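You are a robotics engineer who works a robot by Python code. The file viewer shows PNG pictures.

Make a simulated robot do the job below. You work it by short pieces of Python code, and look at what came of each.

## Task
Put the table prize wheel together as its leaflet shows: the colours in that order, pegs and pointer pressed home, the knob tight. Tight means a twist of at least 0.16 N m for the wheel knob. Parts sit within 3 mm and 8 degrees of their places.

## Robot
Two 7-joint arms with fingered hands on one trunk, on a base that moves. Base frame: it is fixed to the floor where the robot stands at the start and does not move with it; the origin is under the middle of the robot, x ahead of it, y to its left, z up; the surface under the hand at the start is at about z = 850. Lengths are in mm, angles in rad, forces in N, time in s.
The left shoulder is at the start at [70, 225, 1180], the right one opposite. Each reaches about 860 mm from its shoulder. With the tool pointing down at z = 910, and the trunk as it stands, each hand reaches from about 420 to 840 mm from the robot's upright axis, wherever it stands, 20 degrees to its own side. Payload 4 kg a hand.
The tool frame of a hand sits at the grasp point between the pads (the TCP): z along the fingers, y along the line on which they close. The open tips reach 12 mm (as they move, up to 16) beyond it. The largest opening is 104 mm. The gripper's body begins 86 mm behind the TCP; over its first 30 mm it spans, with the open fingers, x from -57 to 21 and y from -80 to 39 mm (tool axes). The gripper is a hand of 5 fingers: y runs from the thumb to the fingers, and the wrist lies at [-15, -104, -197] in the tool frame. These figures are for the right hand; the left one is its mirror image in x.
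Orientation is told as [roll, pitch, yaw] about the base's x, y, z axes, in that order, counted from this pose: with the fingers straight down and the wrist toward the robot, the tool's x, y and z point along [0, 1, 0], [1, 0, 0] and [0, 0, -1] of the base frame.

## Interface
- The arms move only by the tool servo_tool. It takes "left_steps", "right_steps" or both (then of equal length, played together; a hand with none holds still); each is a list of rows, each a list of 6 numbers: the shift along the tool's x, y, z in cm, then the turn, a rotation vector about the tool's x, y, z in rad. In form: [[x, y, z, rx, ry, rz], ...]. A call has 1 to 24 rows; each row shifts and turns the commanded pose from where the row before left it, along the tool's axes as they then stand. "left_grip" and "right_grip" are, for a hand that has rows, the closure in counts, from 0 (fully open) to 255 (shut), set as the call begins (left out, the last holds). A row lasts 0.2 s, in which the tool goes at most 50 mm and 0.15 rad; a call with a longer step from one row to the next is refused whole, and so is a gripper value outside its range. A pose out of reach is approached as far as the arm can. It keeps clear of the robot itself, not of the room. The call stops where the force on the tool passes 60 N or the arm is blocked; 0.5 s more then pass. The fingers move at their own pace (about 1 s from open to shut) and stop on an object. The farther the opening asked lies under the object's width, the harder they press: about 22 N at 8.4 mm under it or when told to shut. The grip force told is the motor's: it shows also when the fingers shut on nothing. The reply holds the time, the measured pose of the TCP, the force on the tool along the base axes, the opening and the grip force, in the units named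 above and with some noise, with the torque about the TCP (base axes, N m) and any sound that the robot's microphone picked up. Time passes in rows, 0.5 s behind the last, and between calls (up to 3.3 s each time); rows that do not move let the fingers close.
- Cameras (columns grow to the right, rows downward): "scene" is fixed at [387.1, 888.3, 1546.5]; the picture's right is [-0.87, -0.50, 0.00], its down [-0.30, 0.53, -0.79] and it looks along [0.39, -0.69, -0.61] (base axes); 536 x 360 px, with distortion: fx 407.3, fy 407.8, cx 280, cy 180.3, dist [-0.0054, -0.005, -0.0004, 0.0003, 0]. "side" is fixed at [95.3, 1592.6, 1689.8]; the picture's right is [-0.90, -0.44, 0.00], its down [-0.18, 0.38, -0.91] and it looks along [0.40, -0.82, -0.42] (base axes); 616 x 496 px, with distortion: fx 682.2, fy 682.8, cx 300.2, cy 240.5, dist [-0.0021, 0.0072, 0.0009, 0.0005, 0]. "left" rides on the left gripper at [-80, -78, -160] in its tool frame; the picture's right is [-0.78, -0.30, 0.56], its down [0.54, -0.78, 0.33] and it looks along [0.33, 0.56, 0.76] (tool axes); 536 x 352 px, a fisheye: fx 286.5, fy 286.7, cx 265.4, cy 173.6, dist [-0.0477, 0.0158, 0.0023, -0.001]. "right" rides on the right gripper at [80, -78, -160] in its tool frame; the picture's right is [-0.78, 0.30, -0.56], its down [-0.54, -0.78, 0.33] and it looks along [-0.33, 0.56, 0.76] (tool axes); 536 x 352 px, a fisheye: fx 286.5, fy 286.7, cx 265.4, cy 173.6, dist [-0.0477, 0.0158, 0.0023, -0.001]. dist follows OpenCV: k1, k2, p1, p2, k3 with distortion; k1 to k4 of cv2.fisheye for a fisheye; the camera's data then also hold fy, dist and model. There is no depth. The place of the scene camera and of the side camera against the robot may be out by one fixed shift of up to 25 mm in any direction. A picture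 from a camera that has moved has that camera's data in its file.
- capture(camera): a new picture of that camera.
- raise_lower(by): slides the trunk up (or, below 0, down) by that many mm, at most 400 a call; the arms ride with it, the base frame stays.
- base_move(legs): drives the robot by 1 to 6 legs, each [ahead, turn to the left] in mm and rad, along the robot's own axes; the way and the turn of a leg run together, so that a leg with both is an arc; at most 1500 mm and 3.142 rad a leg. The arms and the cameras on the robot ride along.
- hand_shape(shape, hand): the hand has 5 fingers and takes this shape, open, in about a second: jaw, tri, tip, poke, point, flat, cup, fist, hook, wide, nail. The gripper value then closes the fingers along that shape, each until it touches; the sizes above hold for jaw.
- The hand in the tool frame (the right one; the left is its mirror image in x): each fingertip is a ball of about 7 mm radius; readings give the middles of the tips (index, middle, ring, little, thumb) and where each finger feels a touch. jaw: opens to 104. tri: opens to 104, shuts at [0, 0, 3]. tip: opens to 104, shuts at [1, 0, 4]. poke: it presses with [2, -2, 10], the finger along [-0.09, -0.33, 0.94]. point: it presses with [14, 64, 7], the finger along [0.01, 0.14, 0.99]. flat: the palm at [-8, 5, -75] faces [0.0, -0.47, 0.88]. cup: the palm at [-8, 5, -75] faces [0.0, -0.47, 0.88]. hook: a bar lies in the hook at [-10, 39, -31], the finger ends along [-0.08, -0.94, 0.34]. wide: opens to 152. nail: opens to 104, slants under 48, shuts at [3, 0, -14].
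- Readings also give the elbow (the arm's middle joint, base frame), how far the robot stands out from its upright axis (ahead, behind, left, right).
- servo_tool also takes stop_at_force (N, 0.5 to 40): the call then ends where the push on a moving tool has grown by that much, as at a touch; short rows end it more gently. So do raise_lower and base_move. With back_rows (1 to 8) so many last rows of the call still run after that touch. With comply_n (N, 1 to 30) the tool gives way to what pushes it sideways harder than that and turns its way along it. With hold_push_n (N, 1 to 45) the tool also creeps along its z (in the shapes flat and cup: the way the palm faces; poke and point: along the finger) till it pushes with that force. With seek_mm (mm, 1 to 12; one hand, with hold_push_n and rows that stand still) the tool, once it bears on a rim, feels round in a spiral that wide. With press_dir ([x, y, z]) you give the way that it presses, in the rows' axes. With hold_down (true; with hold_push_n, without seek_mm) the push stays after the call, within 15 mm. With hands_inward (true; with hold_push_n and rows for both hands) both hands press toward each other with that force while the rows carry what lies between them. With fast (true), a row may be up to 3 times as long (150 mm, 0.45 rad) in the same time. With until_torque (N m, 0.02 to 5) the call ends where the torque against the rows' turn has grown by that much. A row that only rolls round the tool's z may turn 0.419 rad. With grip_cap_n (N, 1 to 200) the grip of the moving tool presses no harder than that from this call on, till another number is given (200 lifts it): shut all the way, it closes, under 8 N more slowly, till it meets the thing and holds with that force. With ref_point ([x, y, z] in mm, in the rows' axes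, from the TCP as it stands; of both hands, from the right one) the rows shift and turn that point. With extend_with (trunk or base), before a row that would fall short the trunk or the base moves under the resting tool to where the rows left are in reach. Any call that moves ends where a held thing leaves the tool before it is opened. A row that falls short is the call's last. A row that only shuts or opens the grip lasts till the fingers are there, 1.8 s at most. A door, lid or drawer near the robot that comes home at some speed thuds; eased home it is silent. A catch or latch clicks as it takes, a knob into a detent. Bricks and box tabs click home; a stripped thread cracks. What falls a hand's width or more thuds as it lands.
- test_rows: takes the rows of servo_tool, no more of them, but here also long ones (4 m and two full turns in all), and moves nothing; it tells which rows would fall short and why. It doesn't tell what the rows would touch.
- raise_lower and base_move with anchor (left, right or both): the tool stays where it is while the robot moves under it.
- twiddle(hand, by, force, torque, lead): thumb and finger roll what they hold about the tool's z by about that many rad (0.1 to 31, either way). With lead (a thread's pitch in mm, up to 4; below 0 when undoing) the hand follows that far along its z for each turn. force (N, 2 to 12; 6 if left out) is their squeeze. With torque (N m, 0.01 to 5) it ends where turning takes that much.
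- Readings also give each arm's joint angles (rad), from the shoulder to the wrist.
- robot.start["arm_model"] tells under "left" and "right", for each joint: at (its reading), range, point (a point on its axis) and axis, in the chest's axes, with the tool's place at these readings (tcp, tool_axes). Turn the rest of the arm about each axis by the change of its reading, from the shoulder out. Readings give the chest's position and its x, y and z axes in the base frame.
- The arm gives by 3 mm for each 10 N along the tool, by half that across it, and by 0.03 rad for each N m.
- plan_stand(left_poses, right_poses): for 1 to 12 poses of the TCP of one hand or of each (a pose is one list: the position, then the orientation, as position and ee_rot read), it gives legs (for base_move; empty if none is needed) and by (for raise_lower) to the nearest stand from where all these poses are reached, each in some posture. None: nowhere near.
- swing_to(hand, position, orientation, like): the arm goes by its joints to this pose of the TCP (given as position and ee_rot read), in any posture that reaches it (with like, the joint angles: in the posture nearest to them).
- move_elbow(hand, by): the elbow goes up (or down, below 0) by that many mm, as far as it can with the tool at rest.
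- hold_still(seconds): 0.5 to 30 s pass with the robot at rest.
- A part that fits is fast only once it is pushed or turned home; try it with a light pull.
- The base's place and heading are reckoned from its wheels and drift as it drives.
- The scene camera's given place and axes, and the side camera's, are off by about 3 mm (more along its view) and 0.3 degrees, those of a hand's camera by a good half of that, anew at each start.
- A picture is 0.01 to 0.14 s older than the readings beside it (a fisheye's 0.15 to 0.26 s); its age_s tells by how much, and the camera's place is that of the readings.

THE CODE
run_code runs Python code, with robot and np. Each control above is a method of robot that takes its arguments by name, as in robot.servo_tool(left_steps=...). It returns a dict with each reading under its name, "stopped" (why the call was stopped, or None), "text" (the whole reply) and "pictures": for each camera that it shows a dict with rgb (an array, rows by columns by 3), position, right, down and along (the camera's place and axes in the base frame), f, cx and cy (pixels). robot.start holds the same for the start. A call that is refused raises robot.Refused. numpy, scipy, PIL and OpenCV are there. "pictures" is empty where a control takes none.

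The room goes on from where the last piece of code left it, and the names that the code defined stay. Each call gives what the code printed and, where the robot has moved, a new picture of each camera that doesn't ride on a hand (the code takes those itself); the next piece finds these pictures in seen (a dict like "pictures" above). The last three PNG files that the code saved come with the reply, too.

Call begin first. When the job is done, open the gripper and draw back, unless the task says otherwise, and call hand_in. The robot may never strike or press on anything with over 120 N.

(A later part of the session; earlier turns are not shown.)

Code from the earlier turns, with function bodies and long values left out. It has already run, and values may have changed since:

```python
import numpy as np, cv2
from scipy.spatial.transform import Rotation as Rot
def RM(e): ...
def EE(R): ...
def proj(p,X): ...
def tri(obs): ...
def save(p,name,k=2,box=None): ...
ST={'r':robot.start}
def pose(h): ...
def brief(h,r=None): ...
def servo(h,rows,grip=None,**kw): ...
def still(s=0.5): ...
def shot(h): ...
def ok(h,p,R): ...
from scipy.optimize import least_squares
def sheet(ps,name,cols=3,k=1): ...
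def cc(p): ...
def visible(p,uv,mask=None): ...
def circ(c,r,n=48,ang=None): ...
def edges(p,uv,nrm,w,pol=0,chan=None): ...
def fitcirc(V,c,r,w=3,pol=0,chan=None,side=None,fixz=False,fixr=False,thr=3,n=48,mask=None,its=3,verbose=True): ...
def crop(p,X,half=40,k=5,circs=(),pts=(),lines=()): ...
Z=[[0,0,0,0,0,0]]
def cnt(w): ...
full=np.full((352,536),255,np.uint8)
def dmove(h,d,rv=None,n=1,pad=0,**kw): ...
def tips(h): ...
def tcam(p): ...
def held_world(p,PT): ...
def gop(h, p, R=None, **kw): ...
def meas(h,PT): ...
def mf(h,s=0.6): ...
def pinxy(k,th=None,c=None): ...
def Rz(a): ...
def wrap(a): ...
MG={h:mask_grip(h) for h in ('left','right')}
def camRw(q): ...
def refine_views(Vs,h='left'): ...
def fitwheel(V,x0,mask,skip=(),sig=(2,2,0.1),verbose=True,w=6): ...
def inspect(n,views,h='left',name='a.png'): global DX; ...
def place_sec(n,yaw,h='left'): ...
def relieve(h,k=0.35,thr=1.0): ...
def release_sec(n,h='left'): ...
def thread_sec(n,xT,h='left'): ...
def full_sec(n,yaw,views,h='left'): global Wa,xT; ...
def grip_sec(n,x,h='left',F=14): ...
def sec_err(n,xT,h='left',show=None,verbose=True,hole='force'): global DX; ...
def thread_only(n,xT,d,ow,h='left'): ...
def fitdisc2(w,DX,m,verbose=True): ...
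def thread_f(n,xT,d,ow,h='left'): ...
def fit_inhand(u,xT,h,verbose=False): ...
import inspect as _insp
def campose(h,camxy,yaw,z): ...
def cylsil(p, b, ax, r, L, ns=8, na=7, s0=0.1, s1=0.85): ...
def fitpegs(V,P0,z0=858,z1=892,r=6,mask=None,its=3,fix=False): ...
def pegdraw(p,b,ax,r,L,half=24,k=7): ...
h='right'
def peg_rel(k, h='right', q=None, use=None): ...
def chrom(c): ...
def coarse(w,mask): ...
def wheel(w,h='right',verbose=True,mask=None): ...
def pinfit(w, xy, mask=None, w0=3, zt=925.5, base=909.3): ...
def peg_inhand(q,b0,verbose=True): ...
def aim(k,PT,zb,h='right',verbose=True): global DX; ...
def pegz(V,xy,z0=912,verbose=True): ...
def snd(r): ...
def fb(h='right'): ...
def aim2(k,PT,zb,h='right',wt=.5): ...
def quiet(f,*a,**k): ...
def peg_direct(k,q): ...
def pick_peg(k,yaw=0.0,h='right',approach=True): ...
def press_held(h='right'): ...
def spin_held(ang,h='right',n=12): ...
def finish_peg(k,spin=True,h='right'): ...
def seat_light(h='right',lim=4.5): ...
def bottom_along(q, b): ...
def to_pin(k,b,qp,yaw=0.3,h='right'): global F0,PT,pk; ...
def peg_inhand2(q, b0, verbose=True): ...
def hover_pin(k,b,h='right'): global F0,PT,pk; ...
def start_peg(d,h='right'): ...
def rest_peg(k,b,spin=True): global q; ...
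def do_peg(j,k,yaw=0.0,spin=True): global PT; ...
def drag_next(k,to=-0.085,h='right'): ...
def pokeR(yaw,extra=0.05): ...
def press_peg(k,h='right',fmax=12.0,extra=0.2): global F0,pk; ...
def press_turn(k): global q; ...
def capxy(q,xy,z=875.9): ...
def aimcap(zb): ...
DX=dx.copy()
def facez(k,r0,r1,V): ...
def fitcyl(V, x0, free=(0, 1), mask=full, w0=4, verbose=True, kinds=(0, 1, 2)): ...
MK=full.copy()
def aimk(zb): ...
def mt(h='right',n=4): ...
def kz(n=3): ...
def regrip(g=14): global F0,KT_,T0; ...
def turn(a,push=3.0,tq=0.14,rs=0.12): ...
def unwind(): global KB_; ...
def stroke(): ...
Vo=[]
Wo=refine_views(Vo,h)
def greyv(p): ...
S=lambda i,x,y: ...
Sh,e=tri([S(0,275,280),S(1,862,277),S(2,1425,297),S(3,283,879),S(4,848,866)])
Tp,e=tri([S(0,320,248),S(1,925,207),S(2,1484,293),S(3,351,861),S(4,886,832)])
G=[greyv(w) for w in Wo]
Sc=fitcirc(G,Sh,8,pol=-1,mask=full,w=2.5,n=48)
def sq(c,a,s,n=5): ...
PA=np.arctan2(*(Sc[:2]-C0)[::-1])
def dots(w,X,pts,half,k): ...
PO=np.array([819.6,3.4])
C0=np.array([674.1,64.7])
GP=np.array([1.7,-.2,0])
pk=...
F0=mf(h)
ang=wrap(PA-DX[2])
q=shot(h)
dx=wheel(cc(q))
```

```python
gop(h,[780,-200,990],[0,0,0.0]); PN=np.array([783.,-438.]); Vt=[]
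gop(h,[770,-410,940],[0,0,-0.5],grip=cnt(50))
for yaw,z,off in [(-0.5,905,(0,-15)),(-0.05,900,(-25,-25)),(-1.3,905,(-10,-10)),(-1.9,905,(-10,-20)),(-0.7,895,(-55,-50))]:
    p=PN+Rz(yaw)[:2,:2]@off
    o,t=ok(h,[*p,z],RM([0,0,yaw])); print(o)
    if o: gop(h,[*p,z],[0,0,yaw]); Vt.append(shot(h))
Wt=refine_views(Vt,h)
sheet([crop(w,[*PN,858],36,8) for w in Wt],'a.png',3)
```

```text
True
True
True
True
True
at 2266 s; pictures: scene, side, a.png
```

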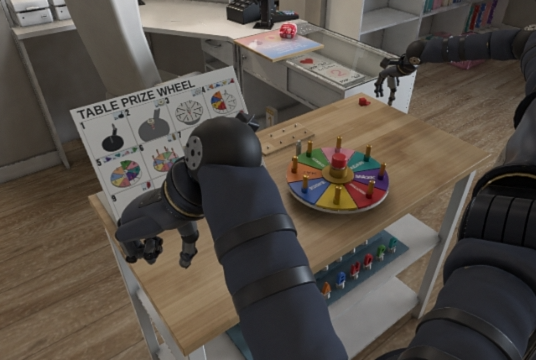

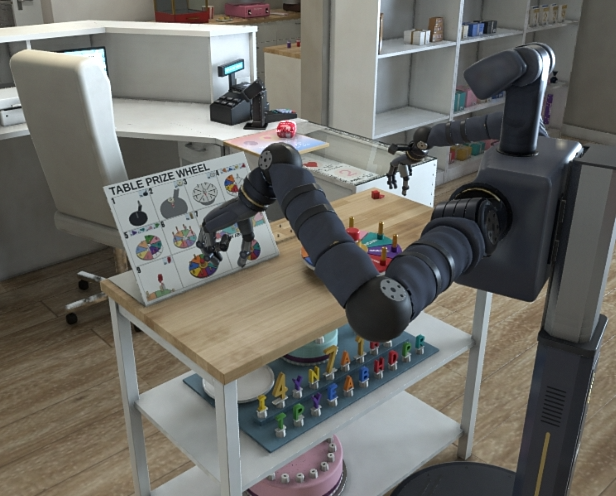

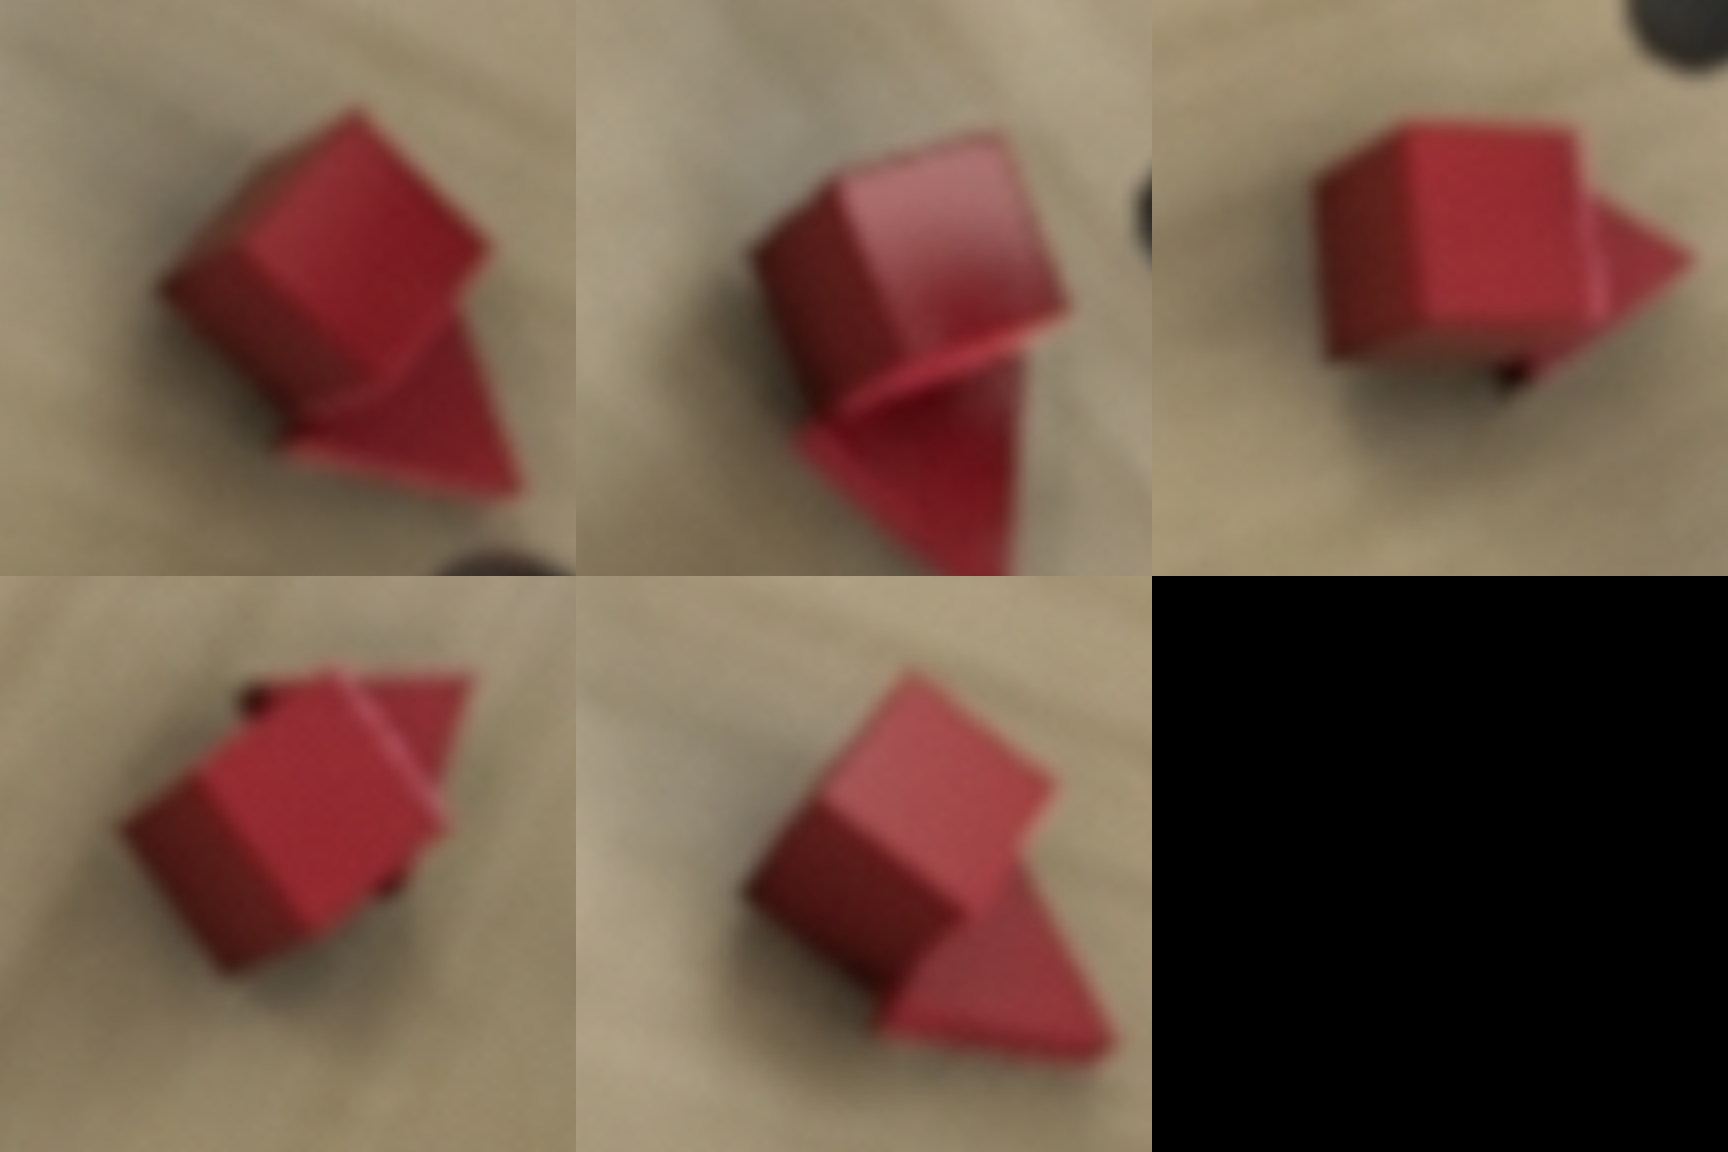

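```python
S=lambda i,x,y:(Wt[i],proj(Wt[i],[*PN,858])-36+(np.array([x,y])-[576*(i%3),576*(i//3)])/8)
pts={'A':[(0,355,108),(1,1001,127),(2,1405,122),(3,198,775),(4,914,665)],'B':[(0,494,248),(1,1069,309),(2,1577,127),(3,335,670),(4,1058,783)],'C':[(0,375,378),(1,905,365),(2,1603,320),(3,447,825),(4,967,913)],'D':[(0,243,245),(1,838,182),(2,1422,318),(3,313,930),(4,824,799)],"D'":[(0,160,288),(1,748,255),(2,1328,360),(3,228,975),(4,743,888)],"A'":[(2,1313,185),(3,120,829)],'tip':[(0,523,490),(2,1698,258),(3,476,675),(4,1117,1040)],'wing':[(0,290,442),(1,800,432),(2,1528,380),(4,882,1015)]}
PX={}
for k_,v in pts.items(): X,e=tri([S(*a) for a in v]); PX[k_]=X; print(k_,X.round(1),np.abs(e).max())
c=np.mean([PX[k_] for k_ in 'ABCD'],0); u=PX['B']+PX['C']-PX['A']-PX['D']; a=np.arctan2(u[1],u[0]); print(c,a)
for k_,X in PX.items(): print(k_,(Rz(-a)@(X-[c[0],c[1],850])).round(1))
```

```text
A [ 798.7 -440.5  872.3] 0.6
B [ 785.3 -454.8  871.4] 0.6
C [ 771.6 -441.   871.3] 0.8
D [ 784.9 -428.1  870.6] 0.5
D' [ 784.8 -427.9  848.2] 0.5
A' [ 798.5 -440.5  848.8] 0.1
tip [ 762.  -464.8  855.3] 0.3
wing [ 768.1 -439.4  852.6] 1.0
[ 785.11348785 -441.088596    871.37804221] -2.348469265088121
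A [-9.9  9.3 22.3]
B [ 9.6  9.7 21.4]
C [ 9.4 -9.7 21.3]
D [-9.1 -9.3 20.6]
D' [-9.2 -9.5 -1.8]
A' [-9.8  9.2 -1.2]
tip [33.1  0.2  5.3]
wing [ 10.7 -13.3   2.6]
at 2266 s; pictures: none, as the robot has not moved
```

```python
def ptr_geo(g):
    s,H,xt,wg,tb=g
    B=np.array([[a*s,b*s,z] for z in (0,H) for a,b in ((1,1),(-1,1),(-1,-1),(1,-1))]); T=np.array([[x,y,z] for z in (0,tb) for x,y in ((xt,0),(s,wg),(s,-wg))])
    E=[(B[i],B[(i+1)%4]) for i in range(4)]+[(B[4+i],B[4+(i+1)%4]) for i in range(4)]+[(B[i],B[4+i]) for i in range(4)]+[(T[0],T[1]),(T[0],T[2]),(T[3],T[4]),(T[3],T[5]),(T[0],T[3])]
    t=np.linspace(.15,.85,7)[:,None]; P=np.concatenate([a+(b-a)*t for a,b in E]); D=np.concatenate([np.tile((b-a)/np.linalg.norm(b-a),(7,1)) for a,b in E]); return B,T,P,D
def ptr_R(x): return Rot.from_rotvec([x[4],x[5],0]).as_matrix()@Rz(x[3])
def ptr_sil(p,x,g):
    B,T,P,D=ptr_geo(g); R=ptr_R(x); f=lambda X:proj(p,X@R.T+x[:3]); uv=f(P); tg=f(P+.2*D)-uv; nn=np.c_[tg[:,1],-tg[:,0]]; nn/=np.linalg.norm(nn,axis=1)[:,None]+1e-9
    hs=[cv2.convexHull(f(X).astype(np.float32)) for X in (B,T)]; ins=lambda u:any(cv2.pointPolygonTest(H_,(float(u[0]),float(u[1])),False)>0 for H_ in hs)
    a=np.array([ins(u) for u in uv+.6*nn]); b=np.array([ins(u) for u in uv-.6*nn]); nn[a]*=-1
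    far=np.array([not ins(u) for u in uv+2.5*nn]); return uv,nn,(a!=b)&far
def ptr_fit(V,x0,g0,free=(0,1,3),gfree=(),mask=full,w0=4,verbose=True):
    x=np.array(x0,float); g=np.array(g0,float); free=list(free); gfree=list(gfree)
    for it in range(3):
        D=[]
        for p in V:
            uv,nn,s_=ptr_sil(p,x,g); e,st=edges(p,uv,nn,w0 if it==0 else 2,-1,[1,-1,0]); k_=s_&visible(p,uv,mask)&(st>3); D.append((p,k_,e,nn))
        def f(y):
            z=x.copy(); z[free]=y[:len(free)]; gg=g.copy(); gg[gfree]=y[len(free):]; W_=ptr_geo(gg)[2]@ptr_R(z).T+z[:3]
            return np.concatenate([((proj(p,W_)-e)*nn).sum(1)[k_] for p,k_,e,nn in D])
        s=least_squares(f,np.r_[x[free],g[gfree]],loss='soft_l1',f_scale=.3); x[free]=s.x[:len(free)]; g[gfree]=s.x[len(free):]
    if verbose: print(x.round(3),g.round(2),len(s.fun),np.median(abs(s.fun)).round(2))
    return x,g
def ptr_draw(p,x,g,half=36,k=8):
    uv,nn,s_=ptr_sil(p,x,g); X=x[:3]+[0,0,8]; im=crop(p,X,half,k); o=proj(p,X)-half
    for u in (uv[s_]-o)*k: cv2.circle(im,(int(round(u[0])),int(round(u[1]))),1,(0,255,0),-1)
    return im
PXY,PG_=ptr_fit(Wt,[785.1,-441.1,850,-2.348,0,0],[10,21.5,34,12,4],free=(0,1,2,3),gfree=(0,1,2,3,4))
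sheet([ptr_draw(w,PXY,PG_) for w in Wt],'a.png',3)
print(ok(h,[*PXY[:2],868],RM([0,0,PXY[3]+np.pi/2]))[0],[(y,ok(h,[730,-190,868],RM([0,0,y]))[0]) for y in (-1.6,-1.3,1.5,1.85)],ok(h,[*PO,928],RM([0,0,PA+np.pi/2]))[0])
```

```text
[ 784.944 -441.396  848.322   -2.353    0.       0.   ] [ 9.75 23.27 33.03 14.18  6.26] 259 0.24
True [(-1.6, True), (-1.3, True), (1.5, True), (1.85, True)] True
at 2266 s; pictures: scene, side, a.png
```

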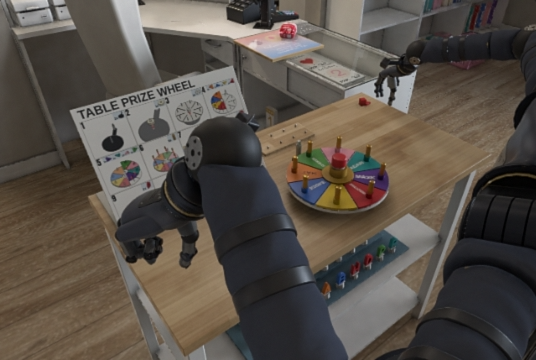

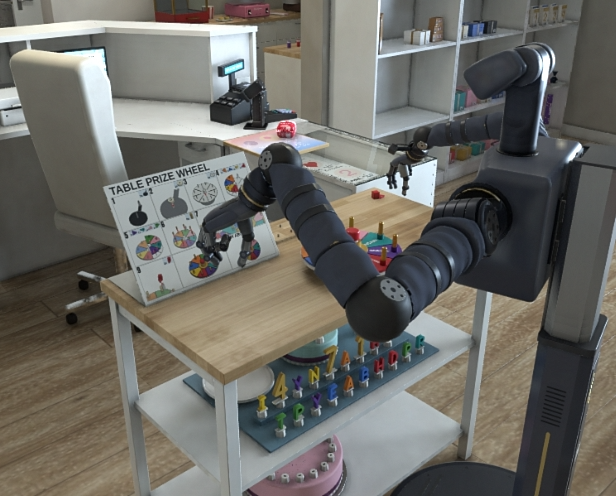

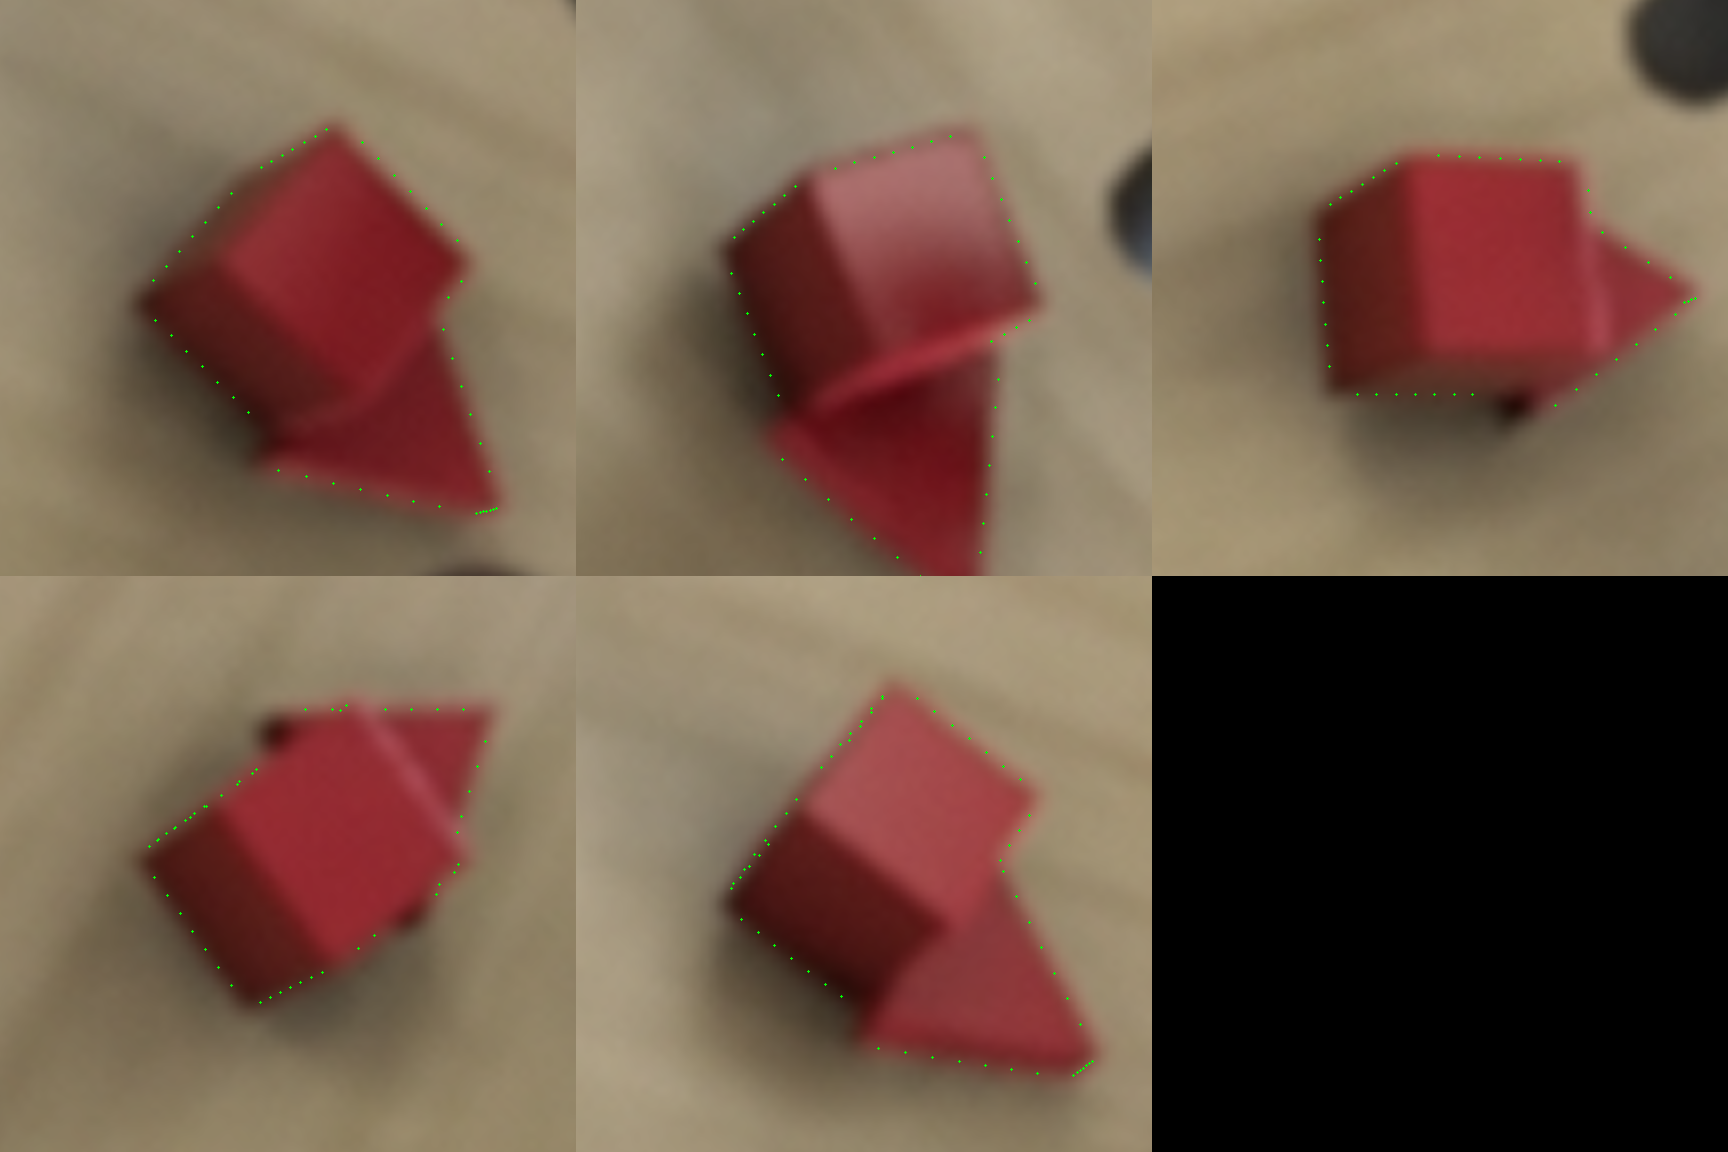

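```python
PXY,PG_=ptr_fit(Wt,[*PXY[:2],849.7,PXY[3],0,0],PG_,free=(0,1,3),gfree=(0,1,2,3,4))
MP=MK.copy()
def pick_ptr(X,yaw,g=8):
    gop(h,[*X[:2],900],[0,0,yaw],grip=cnt(40))
    for z in (869,868,868,868):
        q=shot(h); x,_=ptr_fit([cc(q)],X,PG_,mask=MP,verbose=False); t=held_world(q,[-.3,0,0]); d=np.r_[x[:2]-t[:2],z-t[2]]
        ey=wrap(2*(x[3]+np.pi/2-EE(pose(h)[1])[2]))/2; print(d.round(1),round(ey,3))
        if np.linalg.norm(d[:2])<.55 and abs(d[2])<1.2 and abs(ey)<.02: break
        r=dmove(h,d,rv=[0,0,ey],n=3,pad=1,**(dict(stop_at_force=4) if d[2]<-10 else {})); assert not r['stopped']; still()
    q1=q; servo(h,Z*3,cnt(28),grip_cap_n=4); servo(h,Z*8,255,grip_cap_n=4); still(); tips(h); q2=shot(h); zs=np.mean([meas(h,[0,0,0])[2] for i in range(3)])
    servo(h,Z*3,255,grip_cap_n=g); still(); tips(h)
    dmove(h,[0,0,10],n=2); dmove(h,[0,0,25],n=2,pad=1); still(); q4=shot(h); brief(h)
    xT=np.array([-.3,0,849.7-zs,wrap(X[3]-yaw),0,0]); sheet([ptr_draw(tcam(a),xT,PG_,45,7) for a in (q1,q2,q4)],'a.png',3)
    return xT,q4
xT,q4=pick_ptr(PXY,PXY[3]+np.pi/2); print(xT)
```

```text
[ 784.821 -441.284  849.7     -2.352    0.       0.   ] [ 9.9  21.86 33.05 14.67  4.56] 263 0.32
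[  1.3  -1.6 -29.8] 0.004
[-0.7  0.8 -0.9] 0.009
[-0.5 -0.3 -1.1] -0.008
[0.9 1.1 0.7] 0.005
tips [[9.0, 14.1, 4.4], [-8.5, 14.9, 4.2]] [0.1, -16.3, 2.6] touch [[8.5, 9.8, 5.0], [-10.2, 10.8, 8.8], None, None, [-0.9, -11.2, 4.1]]
tips [[9.0, 14.1, 4.4], [-8.5, 14.9, 4.2]] [0.1, -16.3, 2.6] touch [[9.3, 10.6, 3.5], [-10.0, 12.2, 9.1], None, None, [-0.5, -9.3, 4.2]]
right t 2281.0 p [786.7, -440.2, 903.0] e [0.002, 0.003, -0.768] F [0.4, 0.1, -0.2] T [0.0, -0.01, -0.02] w 13.9 g 8.0 stop None
[ -0.3          0.         -19.62728423  -1.57079633   0.           0.        ]
at 2281 s; pictures: scene, side, a.png
```

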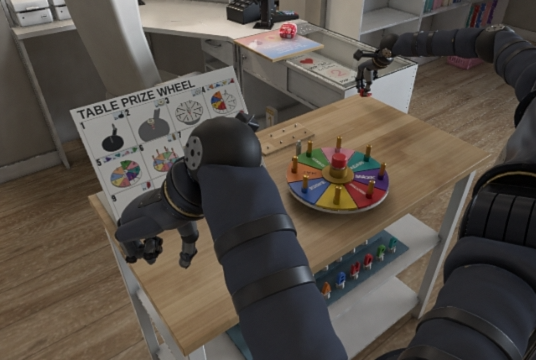

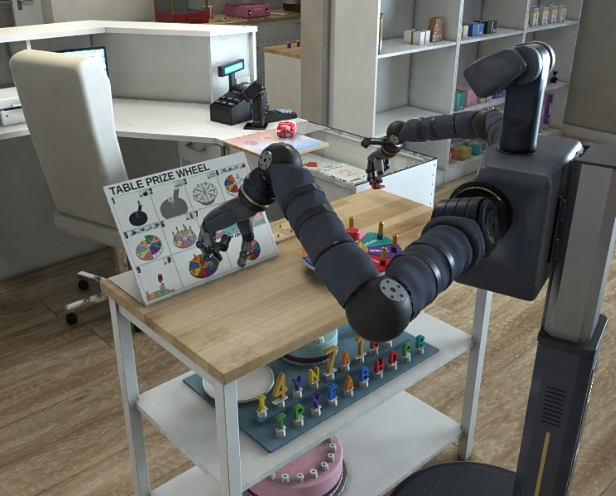

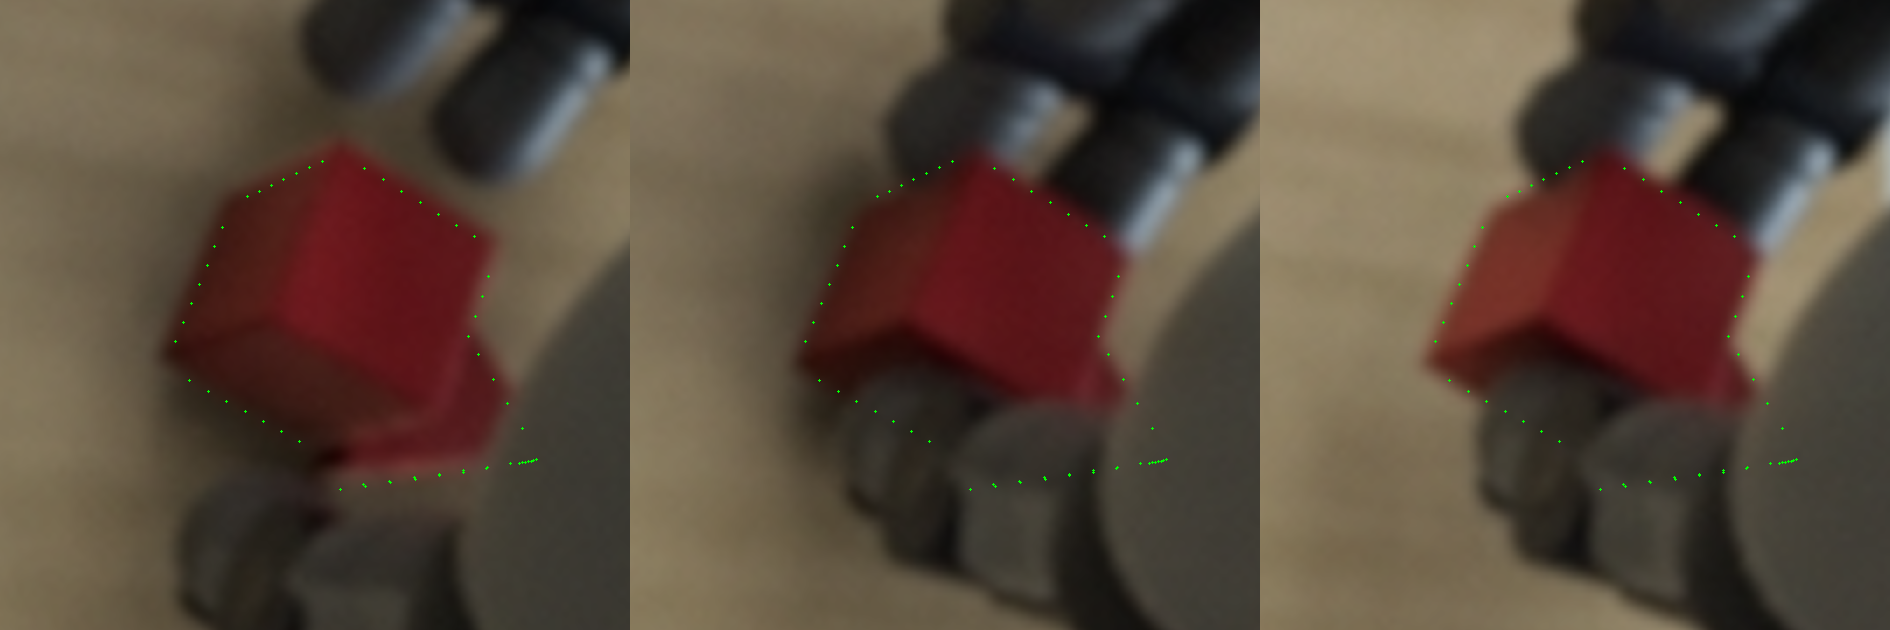

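```python
SP=np.array([740.,-200.]); gop(h,[*SP,905],[0,0,-1.45]); gop(h,[*SP,875],[0,0,-1.45])
r=dmove(h,[0,0,-10],n=10,stop_at_force=2.5); print(bool(r['stopped']),meas(h,xT[:3]).round(1),mf(h))
servo(h,Z*3,cnt(40),grip_cap_n=5); still(); q=shot(h); dmove(h,[0,0,40],n=3,pad=1); still(); Vt2=[shot(h)]
for y in (0.1,1.69): gop(h,[*SP,908],[0,0,y]); Vt2.append(shot(h))
Wt2=[cc(a) for a in Vt2]; X2,_=ptr_fit(Wt2,[*SP,849.7,-1.45-np.pi/2,0,0],PG_,mask=MP,w0=5); X2,g2=ptr_fit(Wt2,X2,PG_,mask=MP,gfree=(2,3))
sheet([ptr_draw(w,X2,g2,40,7) for w in Wt2],'a.png',3)
```

```text
True [ 740.8 -200.7  848.6] [0.22 0.08 0.87]
[ 740.404 -199.831  849.7     -3.053    0.       0.   ] [ 9.9  21.86 33.05 14.67  4.56] 142 0.34
[ 740.47  -199.823  849.7     -3.05     0.       0.   ] [ 9.9  21.86 33.5  14.34  4.56] 141 0.3
at 2298 s; pictures: scene, side, a.png
```

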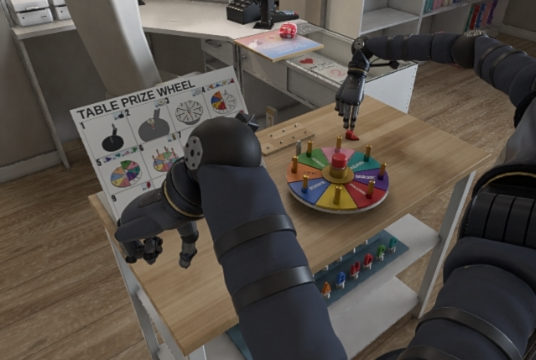

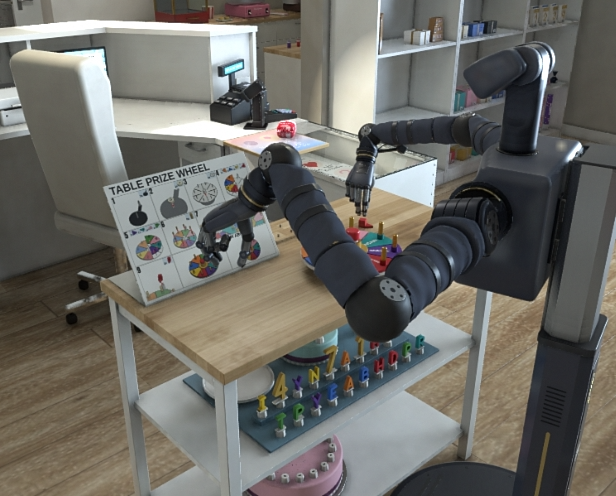

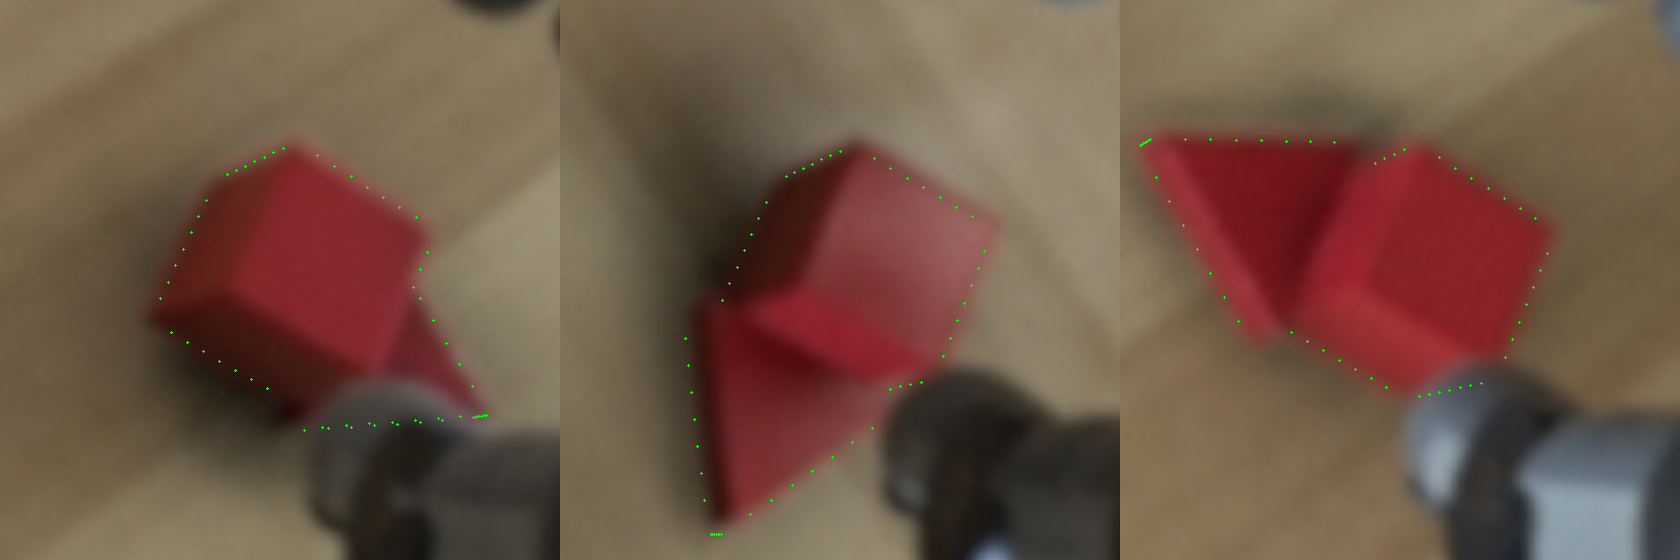

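```python
PG_=np.array([9.9,21.9,33.2,14.2,4.6])
src_=_insp.getsource(pick_ptr).replace('(869,868,868,868)','(870,869,869,869)'); exec(src_)
xT,q4=pick_ptr(X2,wrap(X2[3]-np.pi/2),g=9)
t4=tcam(q4); MI=MK.copy()
tp=np.array(ST['r']['right_fingertips'])
for t in tp[[0,1,4]]: u=proj(t4,[t[1],t[0],-t[2]]); cv2.circle(MI,(int(u[0]),int(u[1])),12,0,-1)
MI[240:,236:]=0
xa,_=ptr_fit([t4],xT,PG_,mask=MI); xb,_=ptr_fit([t4],xa,PG_,free=(0,1,3,4,5),mask=MI)
sheet([ptr_draw(t4,x,PG_,45,9) for x in (xa,xb)],'b.png',2)
```

```text
[ -0.6   0.1 -30.1] -0.003
[-0.8 -0.6 -2. ] -0.006
[0.1 0.6 0.4] 0.015
[-0.   0.5  0.6] 0.003
tips [[8.5, 14.9, 3.9], [-8.2, 14.9, 3.3]] [0.7, -15.8, 3.1] touch [[8.3, 10.9, 3.9], [-8.0, 9.0, 4.4], None, None, [-0.6, -9.6, 2.9]]
tips [[8.6, 15.4, 3.9], [-8.6, 13.9, 3.7]] [-0.3, -15.8, 3.3] touch [[9.1, 9.5, 3.9], [-9.5, 10.4, 4.1], None, None, [0.6, -9.8, 3.4]]
right t 2312.7 p [740.7, -200.1, 902.1] e [0.0, 0.005, 1.664] F [0.7, 0.1, -0.5] T [0.0, -0.01, 0.01] w 14.8 g 9.2 stop None
[ -1.403  -0.175 -18.97    1.497   0.      0.   ] [ 9.9 21.9 33.2 14.2  4.6] 30 0.18
[ -1.836   0.399 -18.97    1.512   0.05    0.074] [ 9.9 21.9 33.2 14.2  4.6] 30 0.09
at 2313 s; pictures: scene, side, a.png, b.png
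```

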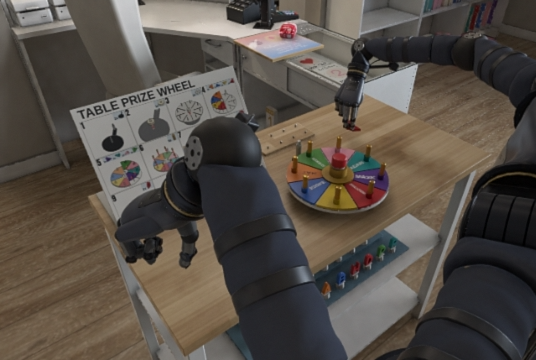

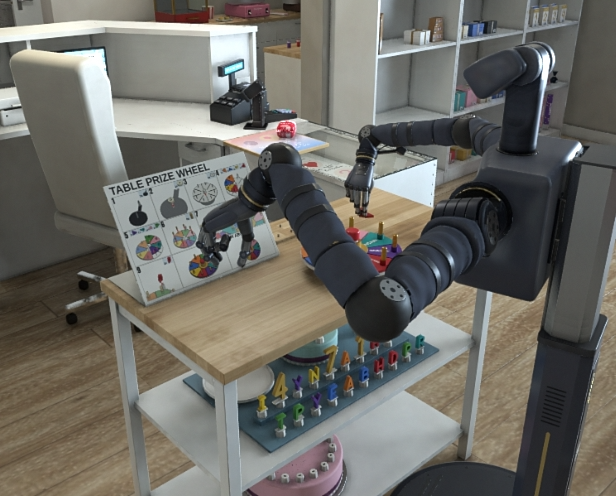

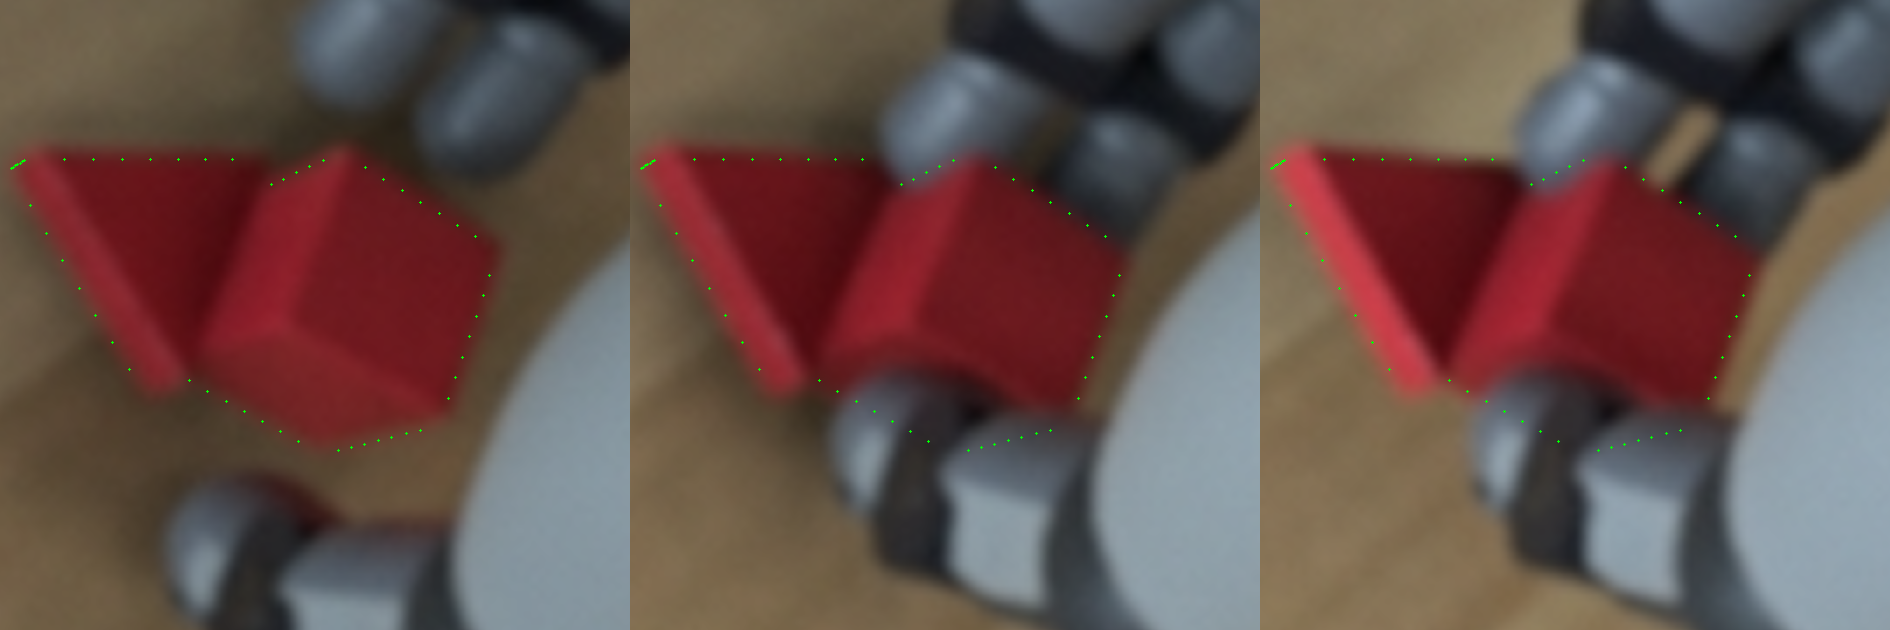

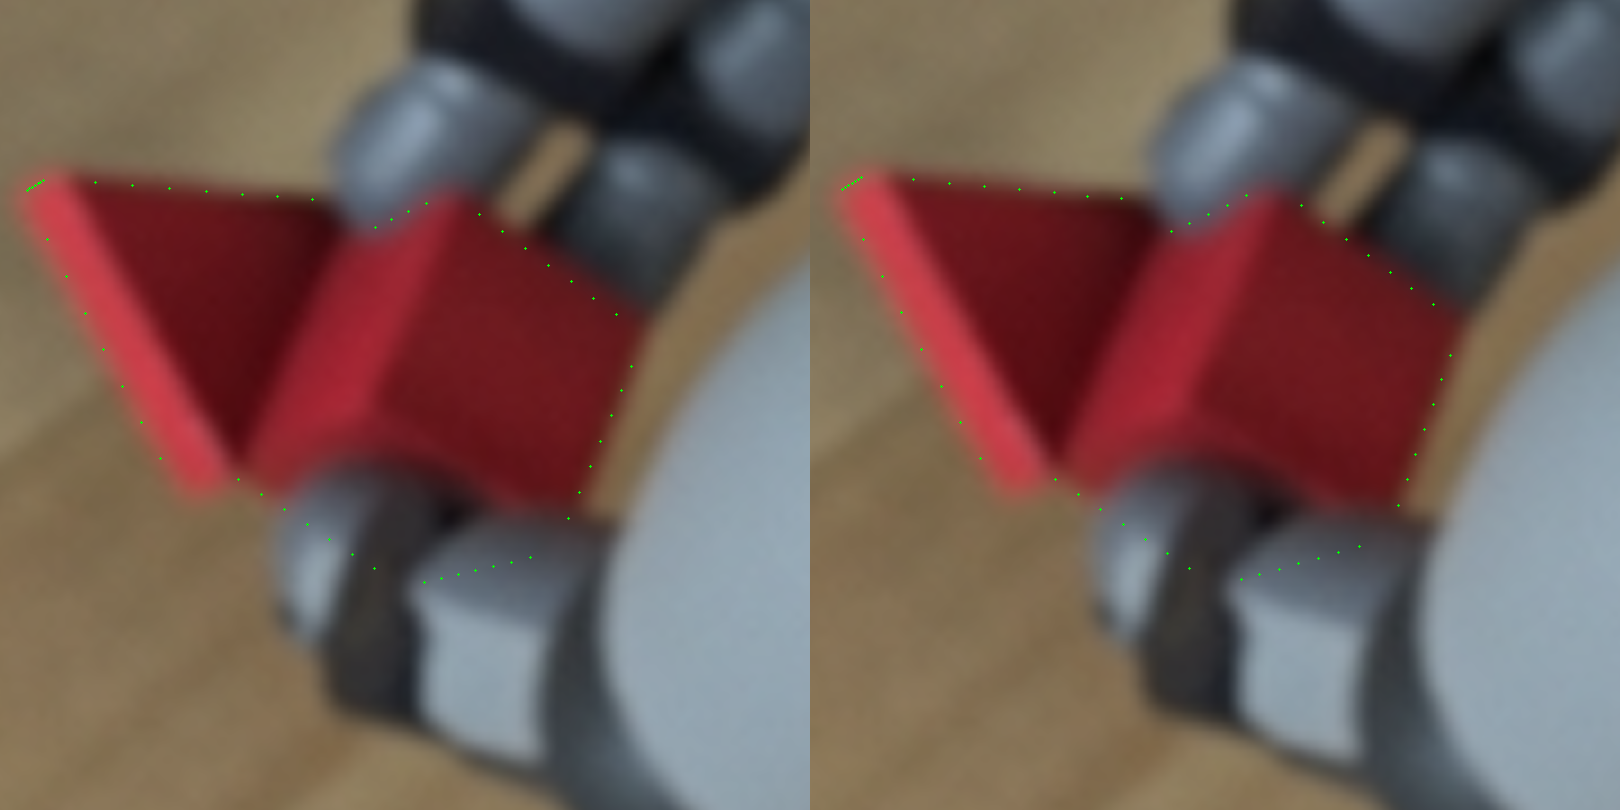

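```python
x_,_=ptr_fit([Wt2[2]],X2,PG_,free=(0,1,3,4,5),mask=MK); print('table view tilt in T',Rz(-1.69)[:2,:2]@x_[4:6])
xT=xa.copy(); xT[:2]=[-1.5,0.05]; xT[3]=1.503
YP=wrap(PA+np.pi-xT[3]); print(YP)
dmove(h,[0,0,85],n=3); gop(h,[830,-80,988],[0,0,YP]); gop(h,[PO[0]+15,PO[1]-3,972],[0,0,YP]); Vp2=[shot(h)]
gop(h,[PO[0]+8,PO[1]+8,972],[0,0,YP]); Vp2.append(shot(h))
MPT=MG[h].copy(); cv2.fillConvexPoly(MPT,cv2.convexHull(np.round(proj(t4,np.r_[ptr_geo(PG_)[0],ptr_geo(PG_)[1]]@ptr_R(xT).T+xT[:3])).astype(np.int32)),0); MPT=cv2.erode(MPT,np.ones((5,5),np.uint8))
ims=[]
for q in Vp2:
    w=cc(q); dx=wheel(w,mask=MPT); x,_=ptr_fit([tcam(q)],xT,PG_,mask=MI)
    ims.append(dots(w,[*PO,925],np.r_[circ([*PO,909.7],8,24)[0],sq(np.r_[PO,924],PA,4)],40,10))
sheet(ims,'a.png',2); save(q,'b.png',2)
```

```text
[ 739.41  -200.009  849.7     -3.034   -0.017    0.047] [ 9.9 21.9 33.2 14.2  4.6] 50 0.08
table view tilt in T [0.04877178 0.01160008]
1.240509986672631
wheel [674.8169  65.026   -0.3978] rim 0 pins [] ribs [] sec [(0, 52, 0.39), (1, 52, 0.43), (2, 48, 0.39), (3, 49, 0.15), (4, 19, 0.69), (6, 18, 0.92), (7, 52, 0.76)]
[ -1.33   -0.276 -18.97    1.502   0.      0.   ] [ 9.9 21.9 33.2 14.2  4.6] 30 0.18
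wheel [674.5194  65.117   -0.398 ] rim 0 pins [] ribs [] sec [(0, 52, 0.44), (1, 52, 0.35), (2, 48, 0.3), (3, 49, 0.11), (4, 20, 0.65), (6, 19, 0.85), (7, 52, 0.79)]
[ -1.372  -0.336 -18.97    1.519   0.      0.   ] [ 9.9 21.9 33.2 14.2  4.6] 30 0.11
at 2318 s; pictures: scene, side, a.png, b.png
```

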